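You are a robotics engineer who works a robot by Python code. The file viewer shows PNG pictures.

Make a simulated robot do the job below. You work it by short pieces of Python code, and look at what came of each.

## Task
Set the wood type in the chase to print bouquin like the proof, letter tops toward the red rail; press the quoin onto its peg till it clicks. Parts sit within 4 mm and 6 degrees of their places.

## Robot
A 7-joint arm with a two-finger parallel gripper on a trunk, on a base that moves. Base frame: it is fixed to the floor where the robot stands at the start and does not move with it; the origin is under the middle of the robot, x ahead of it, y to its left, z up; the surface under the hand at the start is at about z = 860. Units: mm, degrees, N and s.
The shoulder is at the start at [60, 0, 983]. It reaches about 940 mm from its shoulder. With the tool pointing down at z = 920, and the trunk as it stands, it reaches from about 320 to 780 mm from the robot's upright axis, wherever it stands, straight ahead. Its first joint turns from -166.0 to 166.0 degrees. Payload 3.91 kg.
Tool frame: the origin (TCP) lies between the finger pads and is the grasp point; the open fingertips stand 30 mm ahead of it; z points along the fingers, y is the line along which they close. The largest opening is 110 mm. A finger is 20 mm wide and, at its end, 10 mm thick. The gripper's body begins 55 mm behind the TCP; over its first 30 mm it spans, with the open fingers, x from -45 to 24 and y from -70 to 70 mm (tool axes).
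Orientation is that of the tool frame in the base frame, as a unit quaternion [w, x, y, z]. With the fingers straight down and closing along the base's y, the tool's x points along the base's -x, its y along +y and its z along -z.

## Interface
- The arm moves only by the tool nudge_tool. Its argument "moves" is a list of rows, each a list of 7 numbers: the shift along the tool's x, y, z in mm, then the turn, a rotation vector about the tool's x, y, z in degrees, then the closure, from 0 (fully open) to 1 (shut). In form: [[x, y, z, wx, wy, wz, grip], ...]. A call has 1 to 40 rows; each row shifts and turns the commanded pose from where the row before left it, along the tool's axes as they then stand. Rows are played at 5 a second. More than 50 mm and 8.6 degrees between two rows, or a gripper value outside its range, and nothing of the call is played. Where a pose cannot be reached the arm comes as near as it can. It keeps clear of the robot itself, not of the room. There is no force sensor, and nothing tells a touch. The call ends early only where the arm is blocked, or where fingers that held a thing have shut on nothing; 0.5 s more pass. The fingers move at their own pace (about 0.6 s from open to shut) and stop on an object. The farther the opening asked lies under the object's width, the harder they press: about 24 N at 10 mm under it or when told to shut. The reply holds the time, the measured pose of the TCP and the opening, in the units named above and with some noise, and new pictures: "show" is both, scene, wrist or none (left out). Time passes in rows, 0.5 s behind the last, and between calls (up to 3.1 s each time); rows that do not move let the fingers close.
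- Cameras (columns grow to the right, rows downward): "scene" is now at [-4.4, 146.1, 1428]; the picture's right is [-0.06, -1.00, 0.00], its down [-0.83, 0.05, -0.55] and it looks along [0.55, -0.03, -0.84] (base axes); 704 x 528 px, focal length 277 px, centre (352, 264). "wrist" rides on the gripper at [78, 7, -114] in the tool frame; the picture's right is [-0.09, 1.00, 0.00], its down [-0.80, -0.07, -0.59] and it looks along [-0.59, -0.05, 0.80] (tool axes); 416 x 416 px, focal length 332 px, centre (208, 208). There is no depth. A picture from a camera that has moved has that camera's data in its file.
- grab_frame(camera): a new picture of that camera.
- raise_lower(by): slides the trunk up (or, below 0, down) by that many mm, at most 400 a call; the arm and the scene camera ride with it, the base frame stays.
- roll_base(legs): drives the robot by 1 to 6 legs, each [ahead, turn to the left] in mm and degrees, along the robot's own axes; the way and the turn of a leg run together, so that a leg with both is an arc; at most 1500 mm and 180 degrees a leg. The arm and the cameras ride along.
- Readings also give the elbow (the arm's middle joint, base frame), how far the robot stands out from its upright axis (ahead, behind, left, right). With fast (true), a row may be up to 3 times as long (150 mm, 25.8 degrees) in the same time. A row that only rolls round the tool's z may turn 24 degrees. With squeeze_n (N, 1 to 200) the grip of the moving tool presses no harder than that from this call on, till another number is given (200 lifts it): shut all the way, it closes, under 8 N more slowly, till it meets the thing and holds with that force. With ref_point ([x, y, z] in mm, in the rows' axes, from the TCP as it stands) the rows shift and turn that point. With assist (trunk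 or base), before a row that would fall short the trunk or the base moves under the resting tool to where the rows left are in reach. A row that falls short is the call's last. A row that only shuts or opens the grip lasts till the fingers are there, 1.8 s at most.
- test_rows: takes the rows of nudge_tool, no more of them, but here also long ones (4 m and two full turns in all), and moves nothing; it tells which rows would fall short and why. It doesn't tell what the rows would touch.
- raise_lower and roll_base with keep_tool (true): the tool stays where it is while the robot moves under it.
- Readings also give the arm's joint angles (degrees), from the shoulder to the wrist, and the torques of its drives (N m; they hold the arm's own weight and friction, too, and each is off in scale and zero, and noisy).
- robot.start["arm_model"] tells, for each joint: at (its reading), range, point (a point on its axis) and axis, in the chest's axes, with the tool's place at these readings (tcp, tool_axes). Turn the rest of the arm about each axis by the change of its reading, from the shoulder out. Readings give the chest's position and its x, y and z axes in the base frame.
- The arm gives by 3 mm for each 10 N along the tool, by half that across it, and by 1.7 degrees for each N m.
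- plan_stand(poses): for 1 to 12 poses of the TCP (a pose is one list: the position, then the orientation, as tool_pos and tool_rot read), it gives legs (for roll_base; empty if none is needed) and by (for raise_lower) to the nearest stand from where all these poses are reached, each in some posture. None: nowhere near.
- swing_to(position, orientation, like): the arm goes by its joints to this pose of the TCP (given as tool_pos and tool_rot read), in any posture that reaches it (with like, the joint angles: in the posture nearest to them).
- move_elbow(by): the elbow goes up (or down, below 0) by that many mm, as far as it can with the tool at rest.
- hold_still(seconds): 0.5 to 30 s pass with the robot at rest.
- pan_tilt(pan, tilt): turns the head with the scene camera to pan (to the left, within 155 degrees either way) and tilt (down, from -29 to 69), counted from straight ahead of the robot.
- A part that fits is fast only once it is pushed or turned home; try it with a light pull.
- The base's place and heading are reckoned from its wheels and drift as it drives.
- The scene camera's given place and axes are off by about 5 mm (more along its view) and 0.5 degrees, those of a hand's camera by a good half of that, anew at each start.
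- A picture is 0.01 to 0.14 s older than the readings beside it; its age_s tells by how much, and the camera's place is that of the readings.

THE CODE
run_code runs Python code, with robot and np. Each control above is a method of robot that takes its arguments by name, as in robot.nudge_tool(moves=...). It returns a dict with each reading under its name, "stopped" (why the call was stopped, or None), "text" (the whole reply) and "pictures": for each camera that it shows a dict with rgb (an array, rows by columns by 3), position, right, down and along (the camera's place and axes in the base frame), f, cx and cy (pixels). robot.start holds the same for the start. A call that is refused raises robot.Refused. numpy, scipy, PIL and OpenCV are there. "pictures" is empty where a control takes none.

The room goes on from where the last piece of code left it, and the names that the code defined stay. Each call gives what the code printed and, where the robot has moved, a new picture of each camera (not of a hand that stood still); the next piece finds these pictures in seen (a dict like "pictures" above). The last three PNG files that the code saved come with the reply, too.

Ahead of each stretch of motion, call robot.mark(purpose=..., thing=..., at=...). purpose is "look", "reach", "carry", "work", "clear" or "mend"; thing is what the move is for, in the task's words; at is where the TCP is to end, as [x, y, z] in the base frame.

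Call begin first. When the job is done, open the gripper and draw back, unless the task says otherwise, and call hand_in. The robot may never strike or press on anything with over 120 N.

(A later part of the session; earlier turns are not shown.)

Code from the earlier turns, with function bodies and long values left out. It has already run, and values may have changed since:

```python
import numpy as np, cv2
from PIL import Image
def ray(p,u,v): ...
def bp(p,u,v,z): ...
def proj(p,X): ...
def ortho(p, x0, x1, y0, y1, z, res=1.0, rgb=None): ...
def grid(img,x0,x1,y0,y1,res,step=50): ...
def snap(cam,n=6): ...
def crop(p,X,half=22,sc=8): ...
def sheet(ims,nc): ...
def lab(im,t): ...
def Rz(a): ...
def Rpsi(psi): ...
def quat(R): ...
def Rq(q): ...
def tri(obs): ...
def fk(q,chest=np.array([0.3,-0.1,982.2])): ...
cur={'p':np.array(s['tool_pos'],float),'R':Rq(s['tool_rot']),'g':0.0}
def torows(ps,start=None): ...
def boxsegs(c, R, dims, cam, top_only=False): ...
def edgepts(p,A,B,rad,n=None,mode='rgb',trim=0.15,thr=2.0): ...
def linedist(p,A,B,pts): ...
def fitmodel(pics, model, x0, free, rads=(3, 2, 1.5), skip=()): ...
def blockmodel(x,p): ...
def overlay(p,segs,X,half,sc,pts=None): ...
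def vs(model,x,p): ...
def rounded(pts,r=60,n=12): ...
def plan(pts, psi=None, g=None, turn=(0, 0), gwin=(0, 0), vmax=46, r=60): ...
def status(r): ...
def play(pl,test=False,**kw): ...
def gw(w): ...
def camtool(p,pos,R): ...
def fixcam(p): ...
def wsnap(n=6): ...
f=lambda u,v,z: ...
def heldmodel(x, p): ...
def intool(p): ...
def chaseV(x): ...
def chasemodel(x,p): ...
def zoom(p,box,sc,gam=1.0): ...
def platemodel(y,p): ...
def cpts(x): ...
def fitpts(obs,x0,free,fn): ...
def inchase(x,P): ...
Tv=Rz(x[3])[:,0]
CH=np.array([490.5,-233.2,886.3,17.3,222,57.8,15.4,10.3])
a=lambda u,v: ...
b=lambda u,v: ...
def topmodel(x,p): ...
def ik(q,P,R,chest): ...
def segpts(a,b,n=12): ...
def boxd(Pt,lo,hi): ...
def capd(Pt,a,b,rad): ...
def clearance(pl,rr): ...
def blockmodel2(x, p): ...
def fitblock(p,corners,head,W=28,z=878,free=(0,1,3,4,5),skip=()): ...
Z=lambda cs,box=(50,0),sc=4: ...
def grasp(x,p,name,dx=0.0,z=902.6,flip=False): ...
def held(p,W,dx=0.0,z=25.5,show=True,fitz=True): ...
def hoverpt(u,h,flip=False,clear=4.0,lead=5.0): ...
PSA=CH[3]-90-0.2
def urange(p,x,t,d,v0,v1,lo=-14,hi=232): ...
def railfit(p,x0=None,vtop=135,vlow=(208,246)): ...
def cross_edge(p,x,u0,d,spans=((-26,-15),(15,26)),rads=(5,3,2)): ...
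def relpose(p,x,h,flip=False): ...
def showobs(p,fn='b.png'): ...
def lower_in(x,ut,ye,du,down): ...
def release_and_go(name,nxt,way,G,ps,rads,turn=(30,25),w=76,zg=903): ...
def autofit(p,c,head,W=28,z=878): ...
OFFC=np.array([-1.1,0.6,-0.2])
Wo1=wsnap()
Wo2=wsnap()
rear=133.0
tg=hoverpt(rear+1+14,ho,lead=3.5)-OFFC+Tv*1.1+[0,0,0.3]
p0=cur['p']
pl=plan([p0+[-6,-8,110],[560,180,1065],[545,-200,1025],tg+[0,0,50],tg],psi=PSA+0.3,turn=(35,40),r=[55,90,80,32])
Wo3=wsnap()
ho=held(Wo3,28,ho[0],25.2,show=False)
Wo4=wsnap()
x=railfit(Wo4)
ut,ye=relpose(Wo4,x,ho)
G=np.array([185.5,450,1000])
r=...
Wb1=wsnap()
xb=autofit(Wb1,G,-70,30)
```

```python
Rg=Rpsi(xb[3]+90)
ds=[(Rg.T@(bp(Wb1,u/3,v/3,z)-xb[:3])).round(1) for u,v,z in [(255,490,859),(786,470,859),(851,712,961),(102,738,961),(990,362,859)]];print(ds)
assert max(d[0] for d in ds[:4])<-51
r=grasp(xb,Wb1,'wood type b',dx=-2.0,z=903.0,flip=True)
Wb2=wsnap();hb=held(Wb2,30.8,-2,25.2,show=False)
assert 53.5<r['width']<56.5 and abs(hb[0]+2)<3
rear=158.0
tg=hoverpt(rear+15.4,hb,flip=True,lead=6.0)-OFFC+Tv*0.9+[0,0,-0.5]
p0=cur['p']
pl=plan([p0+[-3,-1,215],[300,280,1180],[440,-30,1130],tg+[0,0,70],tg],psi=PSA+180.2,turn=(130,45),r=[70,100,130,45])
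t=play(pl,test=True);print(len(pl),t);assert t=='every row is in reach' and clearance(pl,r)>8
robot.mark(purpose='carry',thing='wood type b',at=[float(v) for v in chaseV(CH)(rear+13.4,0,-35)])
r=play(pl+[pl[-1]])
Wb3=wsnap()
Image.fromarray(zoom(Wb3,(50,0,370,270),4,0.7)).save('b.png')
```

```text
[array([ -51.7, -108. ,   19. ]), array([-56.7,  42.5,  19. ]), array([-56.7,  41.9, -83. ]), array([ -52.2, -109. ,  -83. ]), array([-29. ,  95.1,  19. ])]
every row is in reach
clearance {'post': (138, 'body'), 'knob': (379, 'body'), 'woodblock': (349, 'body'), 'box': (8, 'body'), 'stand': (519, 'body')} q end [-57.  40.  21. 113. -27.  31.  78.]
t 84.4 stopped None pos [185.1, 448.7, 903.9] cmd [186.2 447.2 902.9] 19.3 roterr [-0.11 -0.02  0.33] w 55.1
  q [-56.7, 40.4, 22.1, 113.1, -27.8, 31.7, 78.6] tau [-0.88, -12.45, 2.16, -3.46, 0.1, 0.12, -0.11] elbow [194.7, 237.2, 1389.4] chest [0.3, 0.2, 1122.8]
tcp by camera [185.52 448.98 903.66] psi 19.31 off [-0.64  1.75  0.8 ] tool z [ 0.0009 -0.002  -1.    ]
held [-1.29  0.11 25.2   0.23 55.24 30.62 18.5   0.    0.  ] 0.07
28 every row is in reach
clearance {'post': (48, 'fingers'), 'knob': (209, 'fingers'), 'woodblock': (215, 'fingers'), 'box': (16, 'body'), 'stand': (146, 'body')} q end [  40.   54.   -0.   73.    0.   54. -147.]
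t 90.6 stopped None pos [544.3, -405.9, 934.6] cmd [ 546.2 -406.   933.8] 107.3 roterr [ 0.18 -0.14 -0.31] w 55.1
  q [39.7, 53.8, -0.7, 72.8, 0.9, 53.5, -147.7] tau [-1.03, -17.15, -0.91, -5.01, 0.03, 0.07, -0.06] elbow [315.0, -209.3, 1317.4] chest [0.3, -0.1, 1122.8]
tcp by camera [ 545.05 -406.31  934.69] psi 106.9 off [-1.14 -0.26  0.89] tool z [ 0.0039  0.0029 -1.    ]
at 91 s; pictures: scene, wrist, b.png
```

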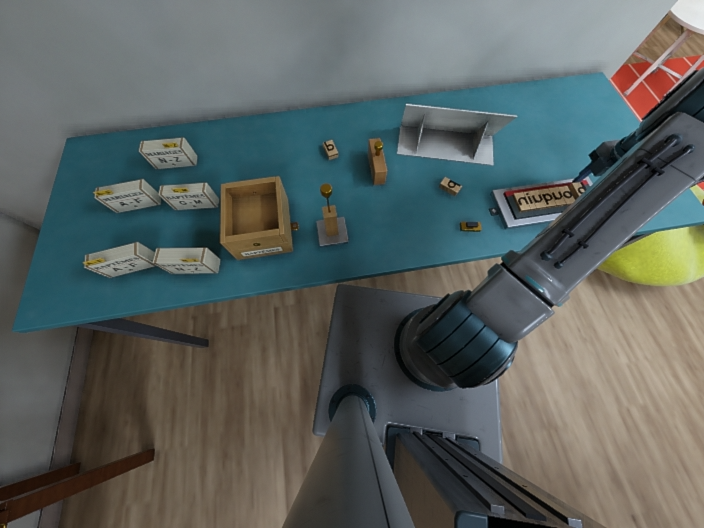

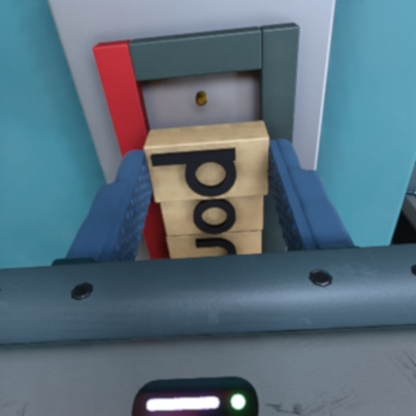

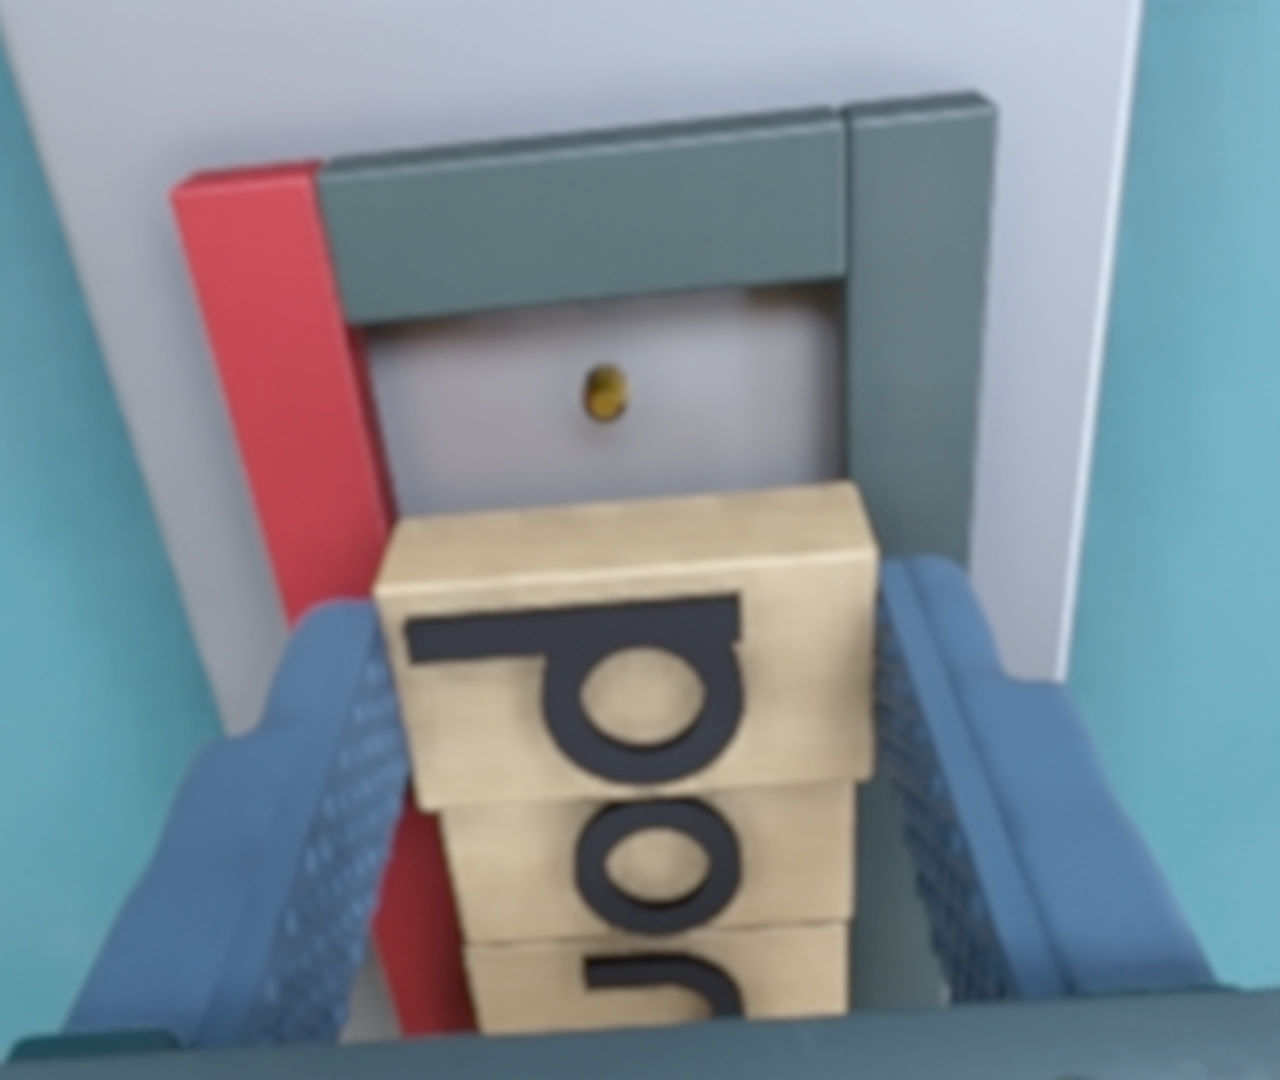

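```python
x=railfit(Wb3,vlow=(88,118));hb=held(Wb3,30.8,hb[0],25.8,show=False);ut,ye=relpose(Wb3,x,hb)
print('right rail inner',cross_edge(Wb3,x,218,0,spans=((-26,-17),(15,26)),rads=(4,2)),'u/o seam',[inchase(x,bp(Wb3,50+u/4,v/4,x[2]+9)).round(1) for u,v in [(468,945),(850,921)]])
print('corners',[inchase(x,bp(Wb3,50+u/4,v/4,x[2])).round(1) for u,v in [(350,325),(848,274),(170,196),(998,107)]])
print('peg',inchase(x,bp(Wb3,50+606/4,363/4,x[2]-9.6)).round(1),inchase(x,bp(Wb3,50+605/4,400/4,x[2]-2)).round(1),np.linalg.norm(bp(Wb3,50+582/4,398/4,x[2]-3)-bp(Wb3,50+628/4,394/4,x[2]-3)))
showobs(Wb3)
```

```text
rails dt,dhead,dz,dD [1.14 0.19 1.66 1.24] 0.56
held [-1.59  0.2  25.8   0.33 55.52 30.24 18.38  0.    0.  ] 0.14
block bottom centre (u,t,dz) [179.83  -1.11   2.33] left face 164.71 yaw err -0.92
right rail inner [218.07   0.22] u/o seam [array([131.4,  28.2,   9. ]), array([130.8, -27.8,   9. ])]
corners [array([218. ,  27.9,   0. ]), array([218.1, -28.7,   0. ]), array([233.1,  44.2,   0. ]), array([233.1, -44.2,   0. ])]
peg [208.   -0.2  -9.6] [206.   -0.1  -2. ] 5.545479332192604
at 91 s; pictures: b.png
```

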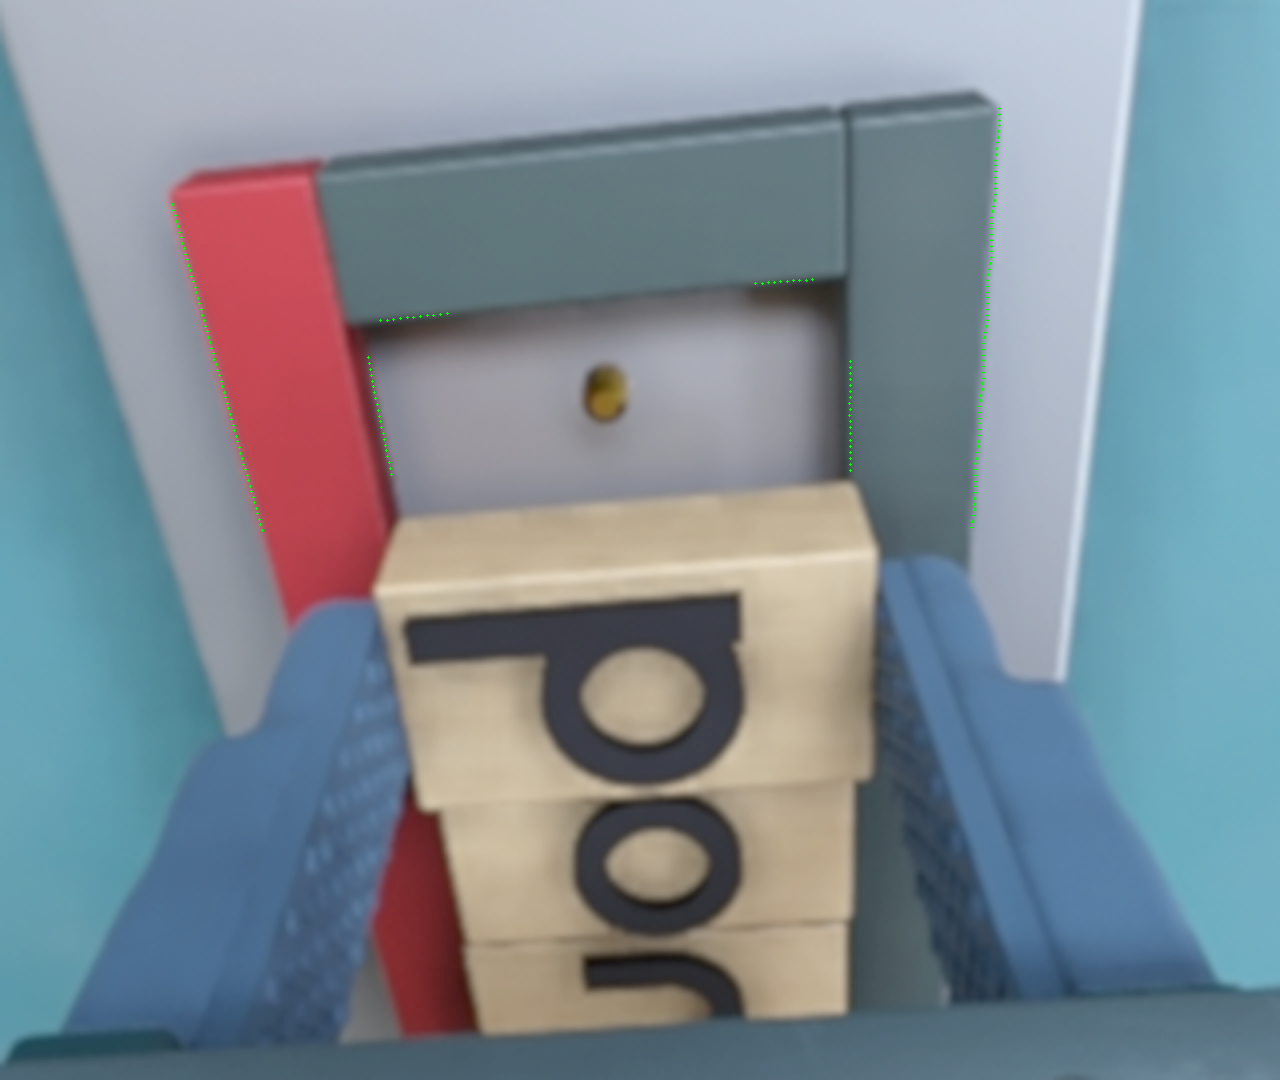

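```python
ut[1]=-1.0
r=lower_in(x,ut,-0.6,-5.5,12.7)
Wb4=wsnap();x=railfit(Wb4,vlow=(0,1));ut,ye=relpose(Wb4,x,hb)
print('tips over rail',(Wb4['tcp'][2]-x[2]-31.94).round(2),'right rail inner',cross_edge(Wb4,x,218,0,spans=((-26,-17),(15,26)),rads=(4,2)))
showobs(Wb4)
```

```text
t 92.0 stopped None pos [544.9, -401.1, 921.7] cmd [ 545.5 -400.5  921.1] 107.9 roterr [ 0.12 -0.23 -0.24] w 55.1
  q [39.4, 54.2, -0.4, 74.1, 0.7, 51.6, -147.8] tau [-0.28, -16.86, 0.49, -4.94, 0.13, 0.24, -0.11] elbow [314.3, -206.2, 1315.0] chest [0.7, -0.3, 1123.8]
tcp by camera [ 544.5  -400.38  922.37] psi 107.62 off [-0.99  0.13  1.27] tool z [ 0.0041  0.0015 -1.    ]
rails dt,dhead,dz,dD [ 1.53 -0.06  0.55  0.  ] 0.1
block bottom centre (u,t,dz) [174.08   0.46  -8.88] left face 158.95 yaw err 0.05
tips over rail 3.58 right rail inner [217.8    0.13]
at 92 s; pictures: scene, wrist, b.png
```

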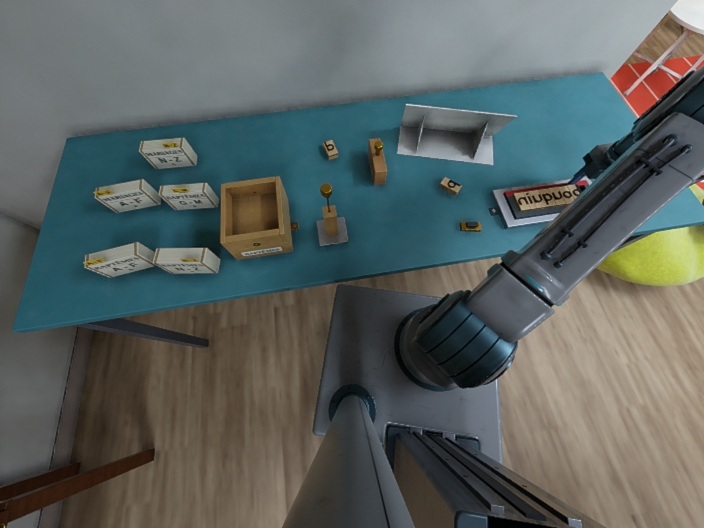

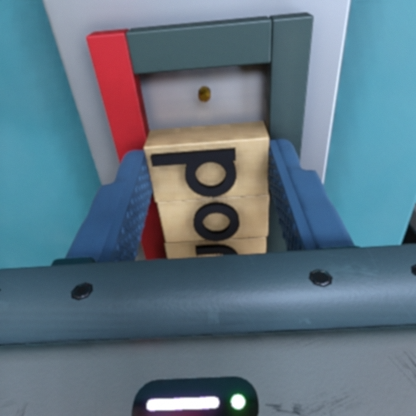

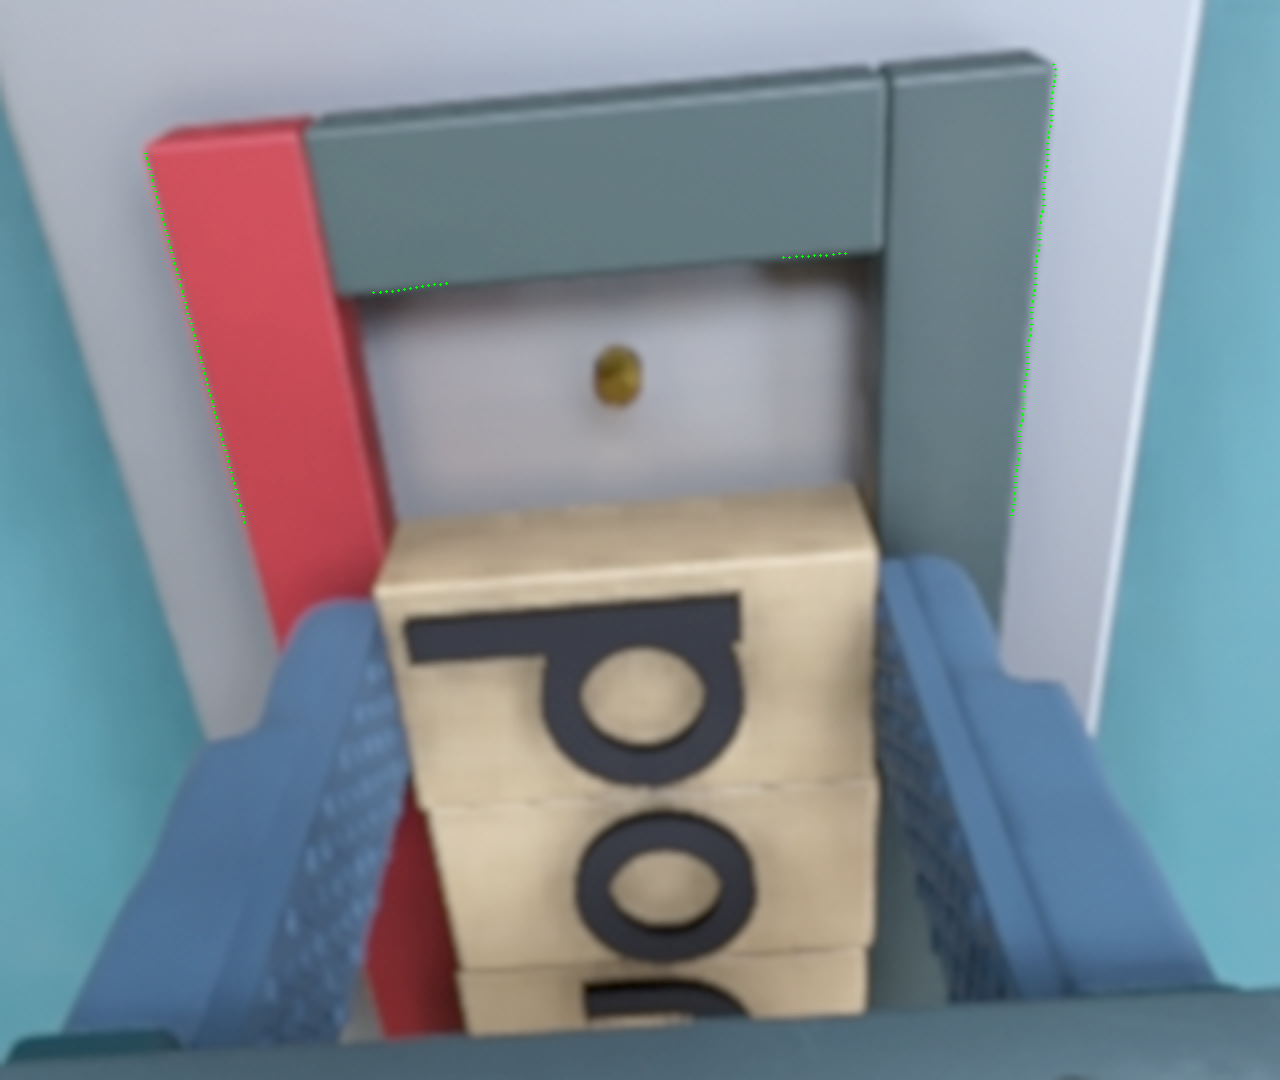

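```python
G=np.array([412.7,-115,962]);OFF=np.array([-1.2,1.6,0.0])
r,Wb5=release_and_go('wood type b','quoin',[75,G+[18,-40,28]],G,6.5,[50,45],w=56,zg=905)
Wk1=wsnap()
Image.fromarray(zoom(Wk1,(130,60,290,170),9,0.7)).save('a.png')
Image.fromarray(zoom(Wb5,(50,0,370,270),3,0.7)).save('b.png')
```

```text
15 every row is in reach
clearance {'post': (300, 'body'), 'knob': (236, 'body'), 'woodblock': (214, 'body'), 'box': (389, 'upper'), 'stand': (148, 'body')} q end [ -2.  24. -23. 131.  20.  29. -43.]
t 92.6 stopped None pos [544.9, -401.0, 921.6] cmd [ 545.5 -400.5  921.1] 107.9 roterr [ 0.12 -0.23 -0.24] w 68.2
  q [39.4, 54.3, -0.4, 74.1, 0.7, 51.6, -147.8] tau [-0.31, -16.28, -0.09, -5.44, -0.01, 0.13, -0.14] elbow [314.3, -206.2, 1315.0] chest [0.6, -0.1, 1123.8]
tcp by camera [ 544.54 -400.2   922.25] psi 107.62 off [-0.95  0.31  1.15] tool z [ 0.0044  0.0013 -1.    ]
t 96.3 stopped None pos [412.3, -115.2, 962.9] cmd [ 413.9 -116.6  962. ] 6.5 roterr [-0.11 -0.12  0.27] w 56.2
  q [-3.2, 23.6, -24.3, 130.8, 19.7, 28.9, -43.4] tau [1.57, -9.32, -0.81, -3.4, -0.22, 0.19, 0.01] elbow [246.6, -4.9, 1458.6] chest [0.6, -0.2, 1123.3]
tcp by camera [ 412.43 -116.05  964.33] psi 6.55 off [-1.47  0.55  2.33] tool z [ 0.     -0.0004 -1.    ]
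at 96 s; pictures: scene, wrist, a.png, b.png
```

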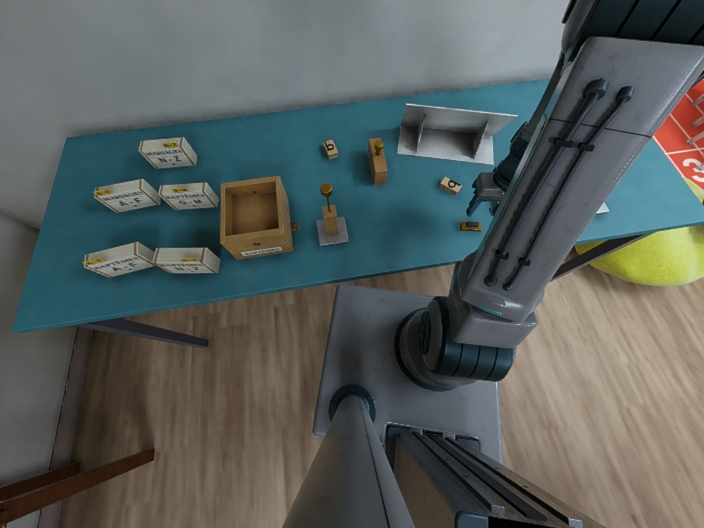

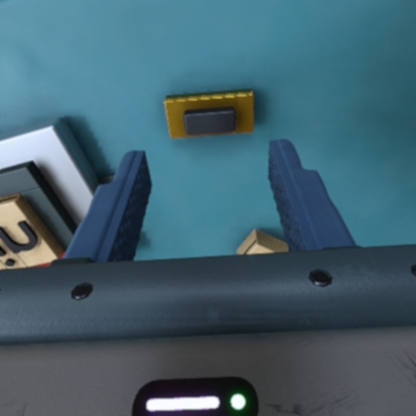

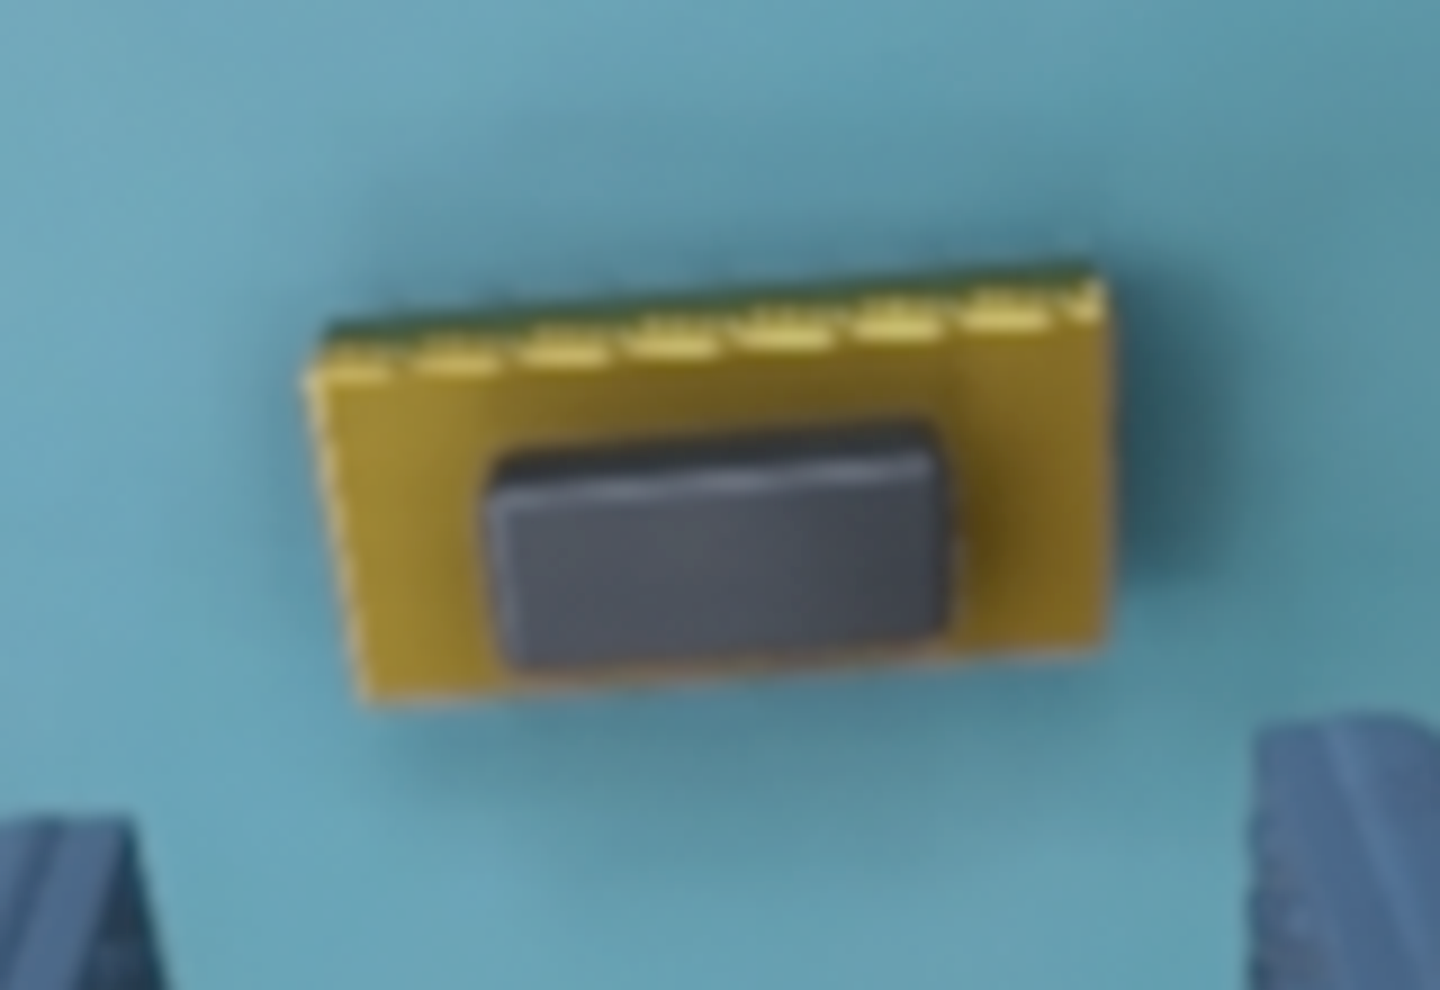

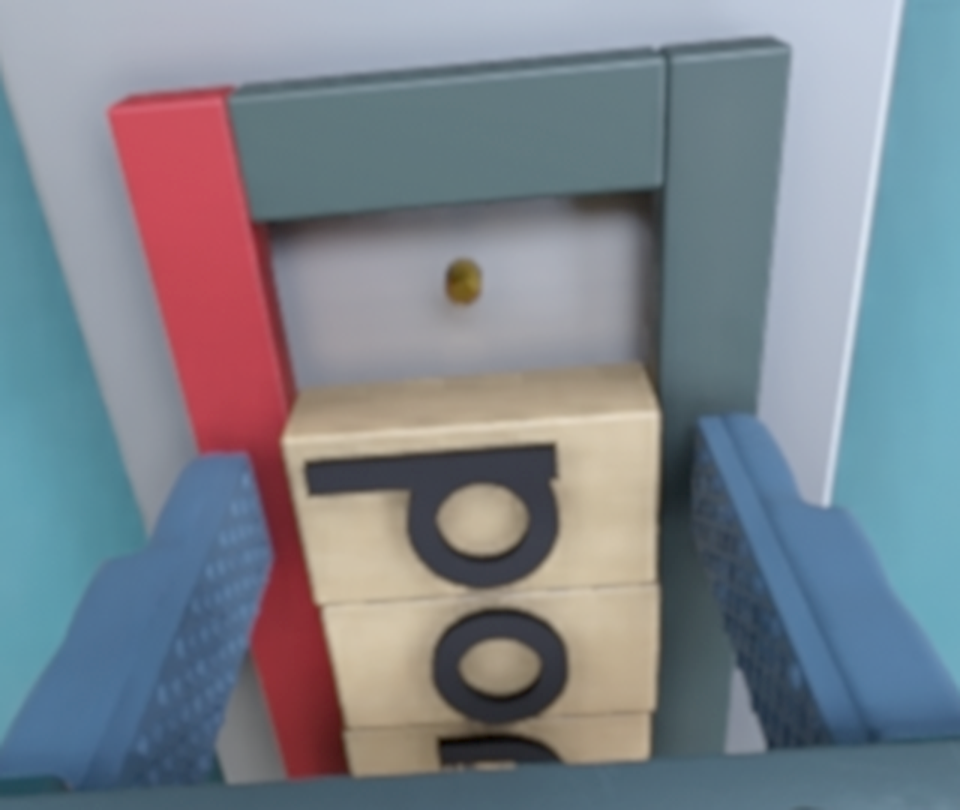

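```python
ck=np.array([(303,380),(1117,315),(1107,655),(358,706),(328,322),(1102,258),(480,497),(950,460),(952,640),(505,672),(497,452),(935,420)])/9+[130,60]
def kpts(x):
    # x: X,Y,Zbottom,heading,L,W,H,l,w,h
    A=Rz(x[3])[:,0];Bv=Rz(x[3])[:,1];L,W,H,l,w,h=x[4:10]
    V=lambda a,b,z:x[:3]+A*a/2+Bv*b/2+np.array([0,0,z])
    return np.array([V(-L,W,H),V(L,W,H),V(L,-W,H),V(-L,-W,H),V(-L,W,0),V(L,W,0),V(-l,w,H+h),V(l,w,H+h),V(l,-w,H+h),V(-l,-w,H+h),V(-l,w,H),V(l,w,H)])
for zb in (858.5,859.5,860.5):
    xk,e=fitpts([(Wk1,ck)],[412,-115,zb,96.5,56,26,11,30,14,10],[0,1,3,4,5,6,7,8,9],kpts);print(xk,e)
xk,e=fitpts([(Wk1,ck)],[412,-115,859.5,96.5,56,26,11,30,14,10],[0,1,3,4,5,6,7,8,9],kpts)
xe,e,ob=fitmodel([Wk1],blockmodel2,[xk[0],xk[1],859.5+xk[6],xk[3],*xk[4:7]],(0,1,3,4,5),rads=(2,1.5));print(xe.round(2),e)
```

```text
[ 414.37 -114.64  858.5    95.93   55.15   24.35   12.36   30.95   12.48
    8.79] 0.33
[ 414.   -114.66  859.5    95.93   54.89   24.24   12.3    30.81   12.43
    8.75] 0.33
[ 413.63 -114.68  860.5    95.93   54.64   24.13   12.25   30.66   12.37
    8.71] 0.33
[ 413.74 -114.76  871.8    96.03   54.64   23.9    12.3 ] 0.5522573209754483
at 96 s; pictures: none, as the robot has not moved
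```

```python
ps=6.0;tg=np.array([413.9,-114.7,905.0])+Rpsi(ps)[:,0]*0.8
G=tg-np.array([-1.3,0.8,0.9])
robot.mark(purpose='reach',thing='quoin',at=[float(v) for v in tg])
pl=plan([np.r_[G[:2],G[2]+35],G],psi=ps,g=gw(44),vmax=28,turn=(0,25),gwin=(0,25),r=15)
pl+=[pl[-1],(pl[-1][0],pl[-1][1],gw(17))]
t=play(pl,test=True);print(t);assert t=='every row is in reach'
r=play(pl)
Wk2=wsnap()
Image.fromarray(zoom(Wk2,(120,100,300,230),8,0.7)).save('a.png')
```

```text
every row is in reach
t 97.9 stopped None pos [414.1, -115.2, 903.9] cmd [ 414.4 -115.6  904.1] 6.0 roterr [-0.11 -0.01  0.07] w 31.7
  q [3.3, 31.8, -16.9, 131.1, 26.2, 20.1, -48.7] tau [0.39, -10.21, -1.36, -2.49, 0.03, -0.02, -0.12] elbow [290.6, -22.0, 1426.0] chest [0.5, 0.1, 1123.3]
tcp by camera [ 413.12 -115.32  904.01] psi 6.17 off [-1.29  0.27 -0.09] tool z [-0.0002 -0.0026 -1.    ]
at 98 s; pictures: scene, wrist, a.png
```

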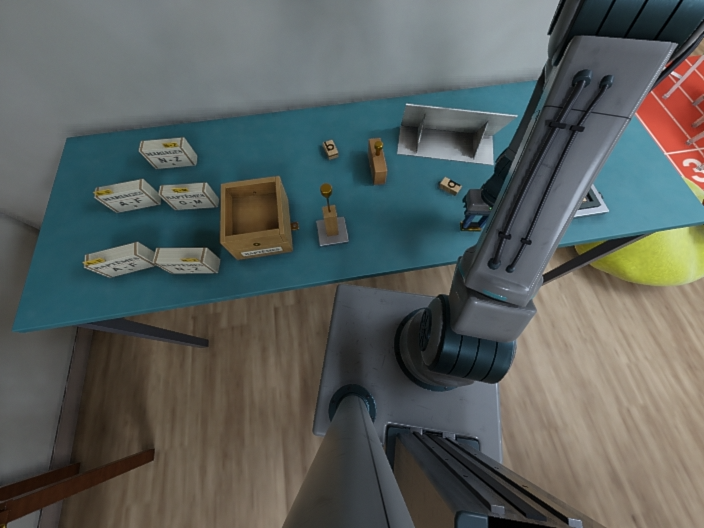

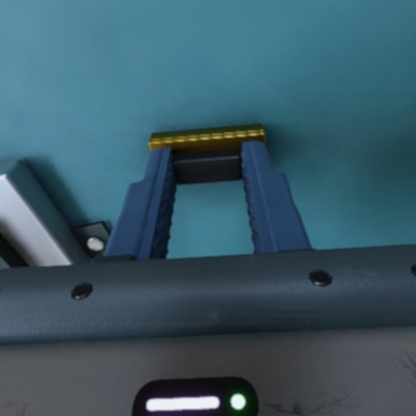

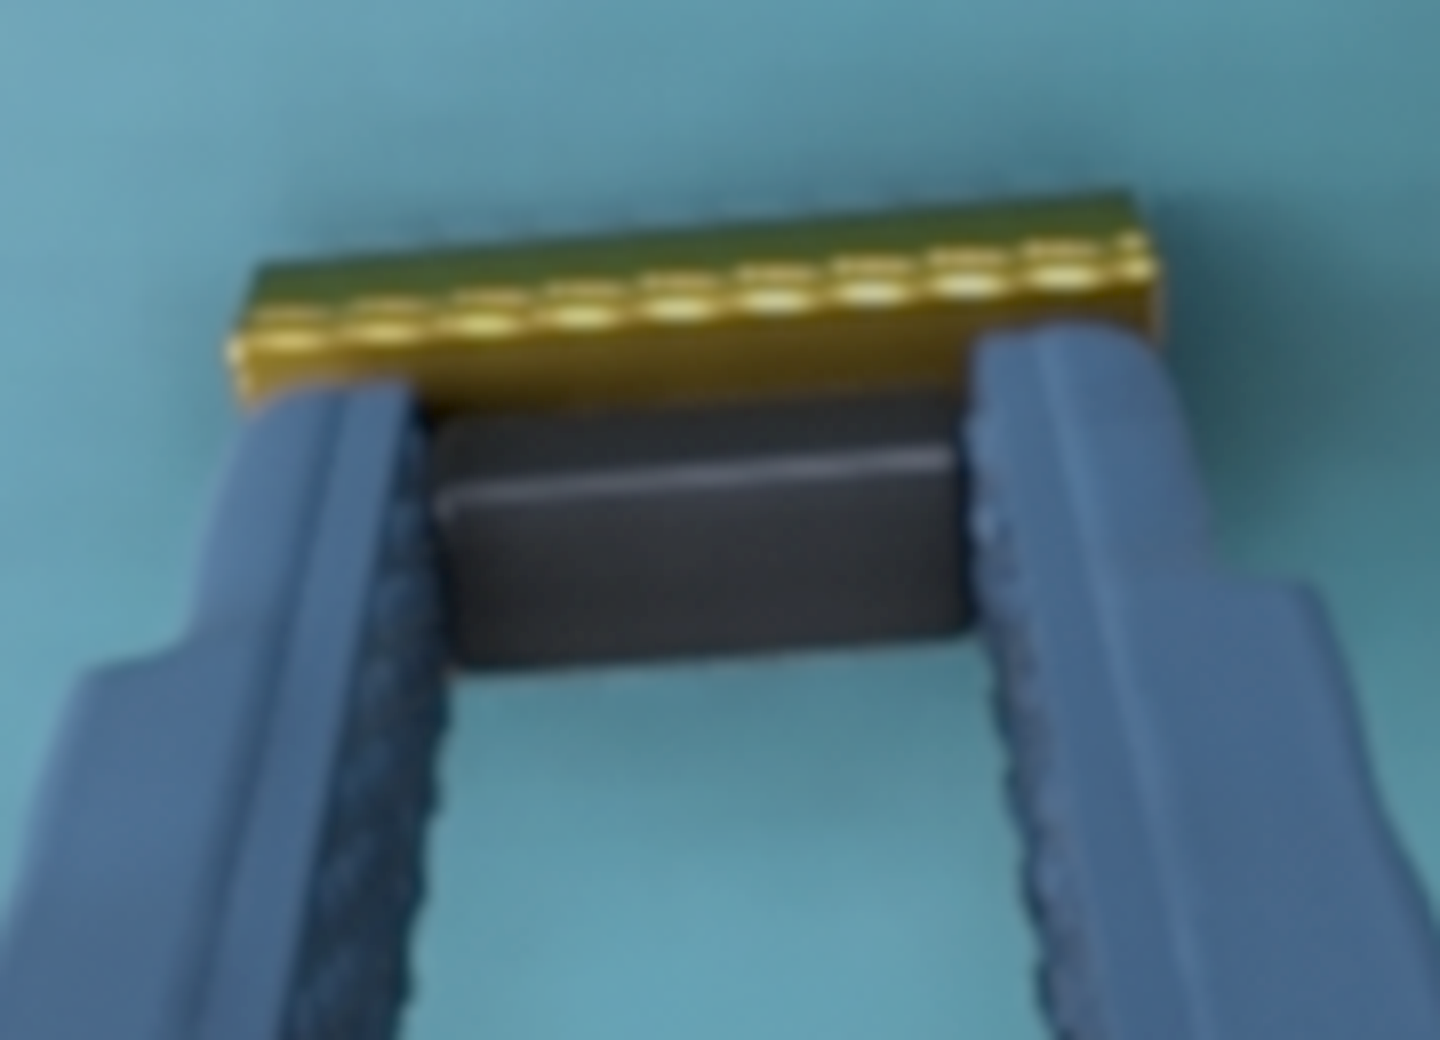

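```python
ck2=np.array([(226,352),(1160,270),(258,263),(1130,188),(432,503),(965,458),(968,632),(455,675)])/8+[120,100]
kp2=lambda x:kpts(x)[[0,1,4,5,6,7,8,9]]
xk2,e=fitpts([(Wk2,ck2)],xk,[0,1,2,3],kp2);print(xk2,e)
kt=Wk2['R'].T@(xk2[:3]-Wk2['tcp']);print('bottom centre in tool',kt.round(2),'yaw',xk2[3]-90-Wk2['psi'])
print(fitpts([(Wk2,ck2)],xk,[0,1,3,4,5,6,7,8],kp2))
assert abs(kt[0])<3 and abs(kt[1])<1.5
tg=chaseV(CH)(204.8+0.8-kt[0],1.4+kt[1]);tg[2]=886.9+4+44.6
tg=tg-np.array([-1.1,0.0,0.8])
p0=cur['p']
pl=plan([p0+[0,0,85],tg+[0,0,60],tg],psi=107.5,turn=(25,35),r=[50,35])
t=play(pl,test=True);print(len(pl),t);assert t=='every row is in reach' and clearance(pl,r)>20
robot.mark(purpose='carry',thing='quoin',at=[float(v) for v in chaseV(CH)(205,1.4,-35)])
r=play(pl+[pl[-1]])
Wk3=wsnap()
Image.fromarray(zoom(Wk3,(50,0,370,270),4,0.7)).save('b.png')
Image.fromarray(zoom(Wk3,(120,100,300,230),8,0.7)).save('a.png')
```

```text
[ 414.65 -115.28  856.73   96.46   54.89   24.24   12.3    30.81   12.43
    8.75] 0.48
bottom centre in tool [-1.55 -0.01 47.28] yaw 0.29055220884788113
(array([ 413.06, -115.31,  859.5 ,   96.47,   53.8 ,   23.84,   12.42,
         30.18,   11.43,    8.75]), np.float64(0.27))
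15 every row is in reach
clearance {'post': (298, 'body'), 'knob': (229, 'body'), 'woodblock': (199, 'body'), 'box': (388, 'upper'), 'stand': (145, 'body')} q end [  41.   57.   -1.   65.    1.   57. -149.]
t 101.4 stopped None pos [554.0, -430.4, 936.6] cmd [ 554.5 -430.6  934.7] 107.5 roterr [-0.07 -0.09 -0.25] w 31.7
  q [41.2, 57.1, 0.2, 65.3, -0.1, 57.5, -148.4] tau [-0.67, -17.75, -0.36, -5.49, 0.1, -0.05, -0.05] elbow [315.5, -224.9, 1298.5] chest [-0.1, 0.1, 1122.8]
tcp by camera [ 553.47 -429.86  935.3 ] psi 107.17 off [-1.06  0.71  0.6 ] tool z [ 0.002  -0.0013 -1.    ]
at 101 s; pictures: scene, wrist, b.png, a.png
```

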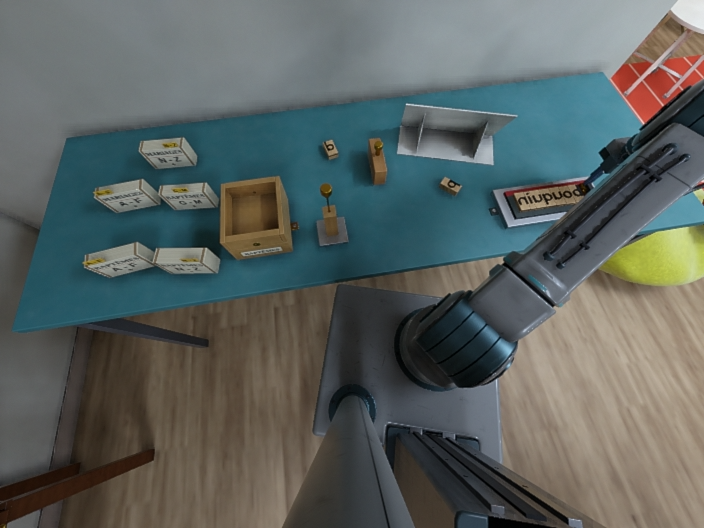

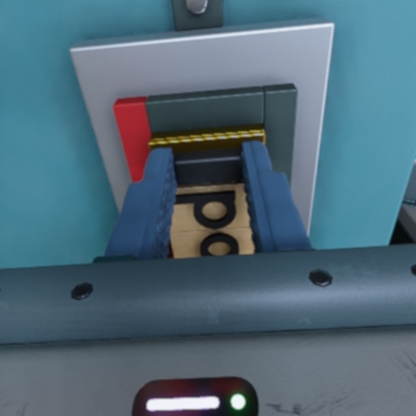

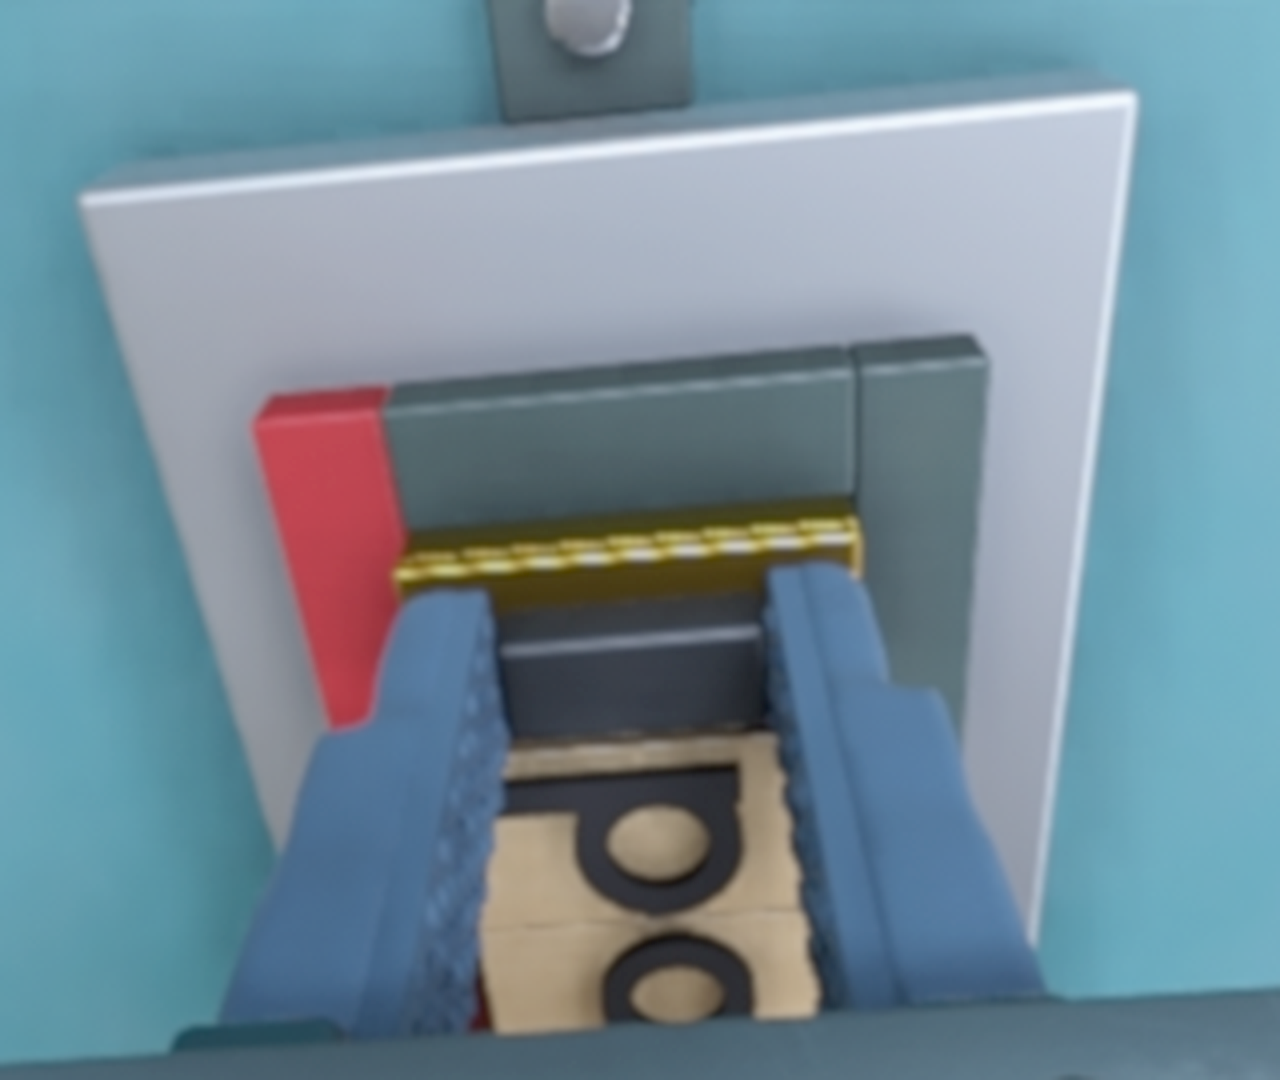

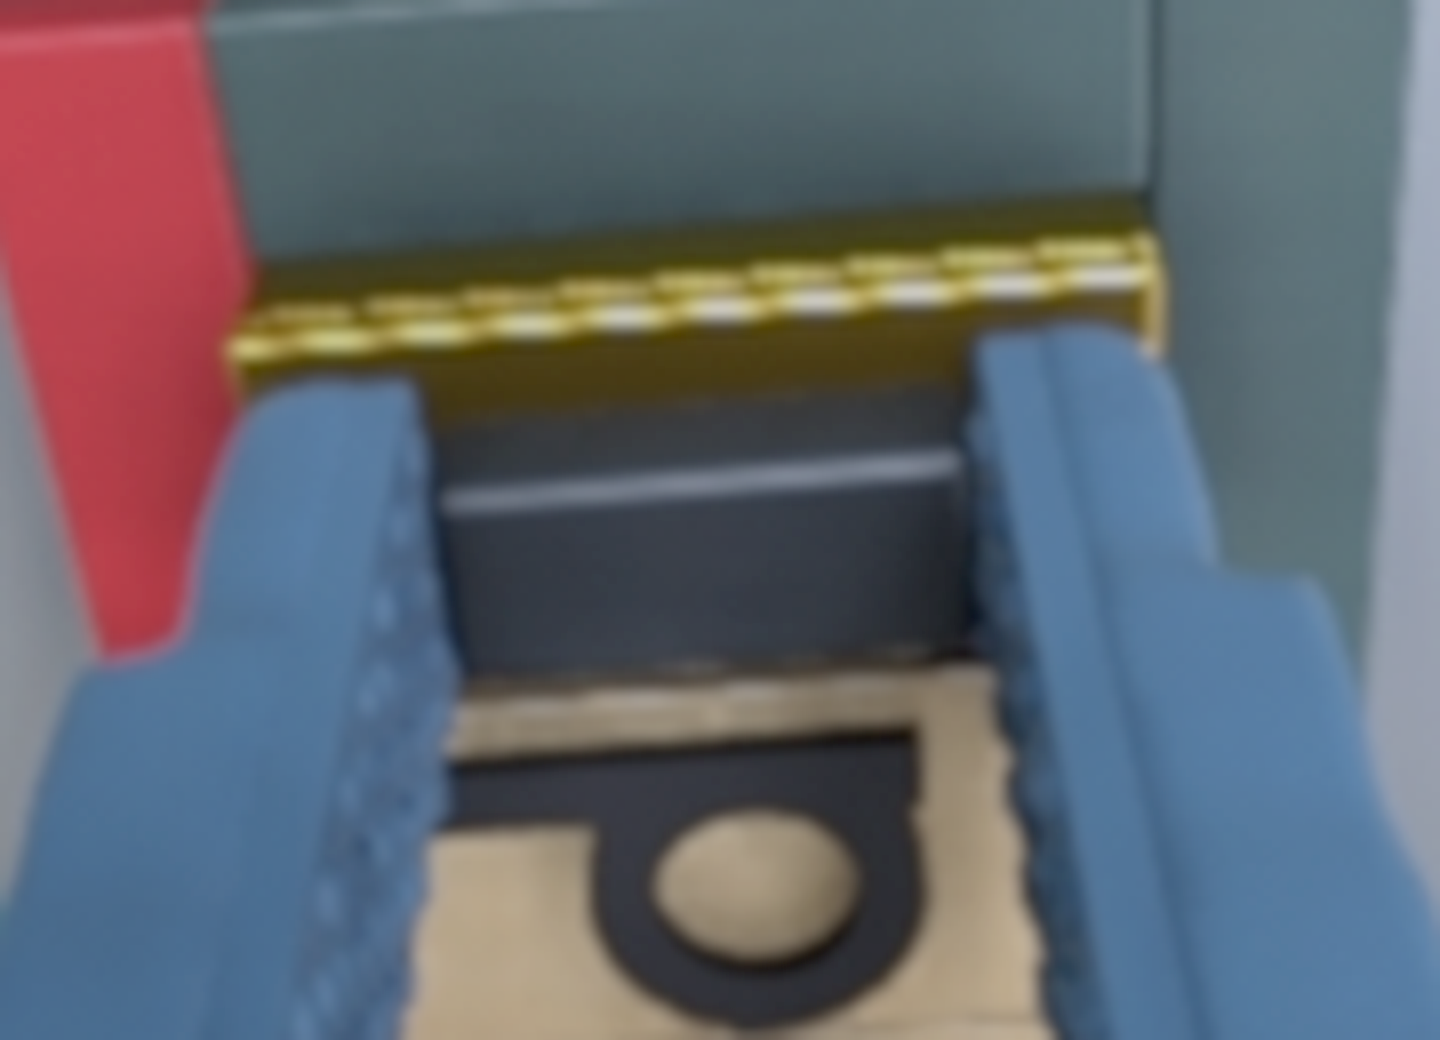

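```python
def rightref(p,vtop=135,z=None):
    x=railfit(p,vtop=vtop,vlow=(0,1))
    if z is not None: x[2]=z
    return x,cross_edge(p,x,233.2,10.0,spans=((-42,-30),(-27,27),(30,42)),rads=(4,2))
for p in (Wb3,Wb4,Wb5):
    x,eo=rightref(p);ei=cross_edge(p,x,218,0,spans=((-26,-17),(15,26)),rads=(4,2))
    # peg blob centre
    c=proj(p,chaseV(x)(204.8,0,6));u0,v0=int(c[0])-14,int(c[1])-14;a=p['rgb'][v0:v0+28,u0:u0+28].astype(float);m=np.clip(a[...,0]-a[...,2]+np.median(a[...,2]-a[...,0]),0,25);m[m<8]=0
    vv,uu=np.mgrid[:28,:28];pc=((m*uu).sum()/m.sum()+u0+0.5,(m*vv).sum()/m.sum()+v0+0.5)
    print('  outer foot',eo,'inner',ei,'peg',inchase(x,bp(p,*pc,x[2]-6.5)).round(2))
hk=[-0.36,0.0,45.2-18.6,-0.29,54,23.9]
for z in (None,886.9):
    x,eo=rightref(Wk3,165,z);print('outer foot',eo);ut,ye=relpose(Wk3,x,hk)
    print('  b top edge',inchase(x,bp(Wk3,120+720/8,100+688/8,x[2]+9)).round(1),'b/o seam',inchase(x,bp(Wk3,50+540/4,925/4,x[2]+9)).round(1))
showobs(Wk3)
```

```text
rails dt,dhead,dz,dD [ 2.27 -0.1   1.69  0.  ] 0.11
  outer foot [233.57  -0.1 ] inner [218.08  -0.07] peg [204.98  -0.12  -6.5 ]
rails dt,dhead,dz,dD [ 1.53 -0.06  0.55  0.  ] 0.1
  outer foot [233.25  -0.06] inner [217.8    0.13] peg [204.26   0.11  -6.5 ]
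rails dt,dhead,dz,dD [ 1.49 -0.03  0.91  0.  ] 0.1
  outer foot [233.3   -0.05] inner [217.8    0.01] peg [204.4    0.08  -6.5 ]
rails dt,dhead,dz,dD [ 2.22 -0.2  -0.03  0.  ] 0.17
outer foot [232.06  -0.11]
block bottom centre (u,t,dz) [206.21   0.19   3.83] left face 194.26 yaw err 0.36
  b top edge [187.8   0.7   9. ] b/o seam [157.5  18.    9. ]
rails dt,dhead,dz,dD [ 2.22 -0.2  -0.03  0.  ] 0.17
outer foot [232.25  -0.11]
block bottom centre (u,t,dz) [206.21   0.19   3.2 ] left face 194.26 yaw err 0.36
  b top edge [188.2   0.7   9. ] b/o seam [158.   17.9   9. ]
at 101 s; pictures: b.png
```

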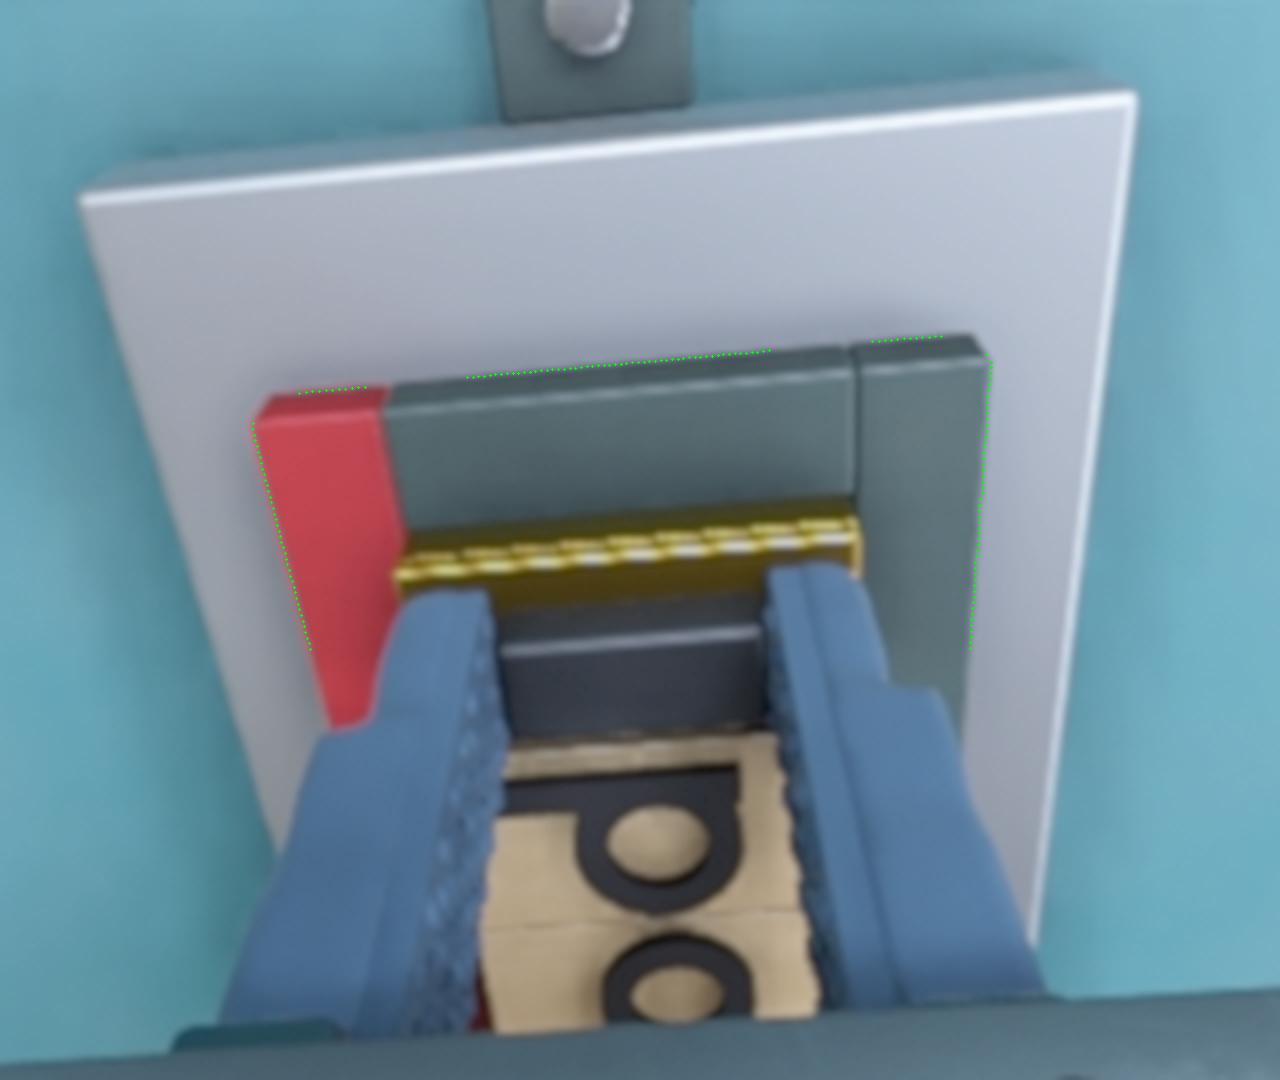

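```python
Tv=Rz(17.25)[:,0];Uv=-Rz(17.25)[:,1]
p1=cur['p']-Uv*2.5-Tv*0.2;ps=cur['psi']-0.3;g=cur['g']
r=play([(p1+[0,0,-0.8],ps,g),(p1+[0,0,-2],ps,g),(p1+[0,0,-4.2],ps,g),(p1+[0,0,-4.2],ps,g)])
Wk4=wsnap()
x,eo=rightref(Wk4,165);print('outer foot',eo,'peg u',eo[0]-28.85);ut,ye=relpose(Wk4,x,hk)
showobs(Wk4)
```

```text
t 102.3 stopped None pos [552.3, -428.0, 930.5] cmd [ 553.6 -428.2  930.5] 107.2 roterr [ 0.09 -0.07  0.05] w 31.7
  q [41.1, 57.1, 0.2, 66.4, -0.1, 56.6, -148.2] tau [-0.12, -17.85, -0.42, -5.36, -0.04, -0.02, -0.09] elbow [316.3, -223.7, 1296.5] chest [-0.0, 0.0, 1122.8]
tcp by camera [ 553.3  -426.96  931.  ] psi 107.14 off [-0.29  1.28  0.5 ] tool z [ 0.0019  0.0013 -1.    ]
rails dt,dhead,dz,dD [ 3.11 -0.16  0.11  0.  ] 0.11
outer foot [232.61  -0.15] peg u 203.76000000000002
block bottom centre (u,t,dz) [203.28  -0.11  -0.61] left face 191.33 yaw err 0.28
at 102 s; pictures: scene, wrist, b.png
```

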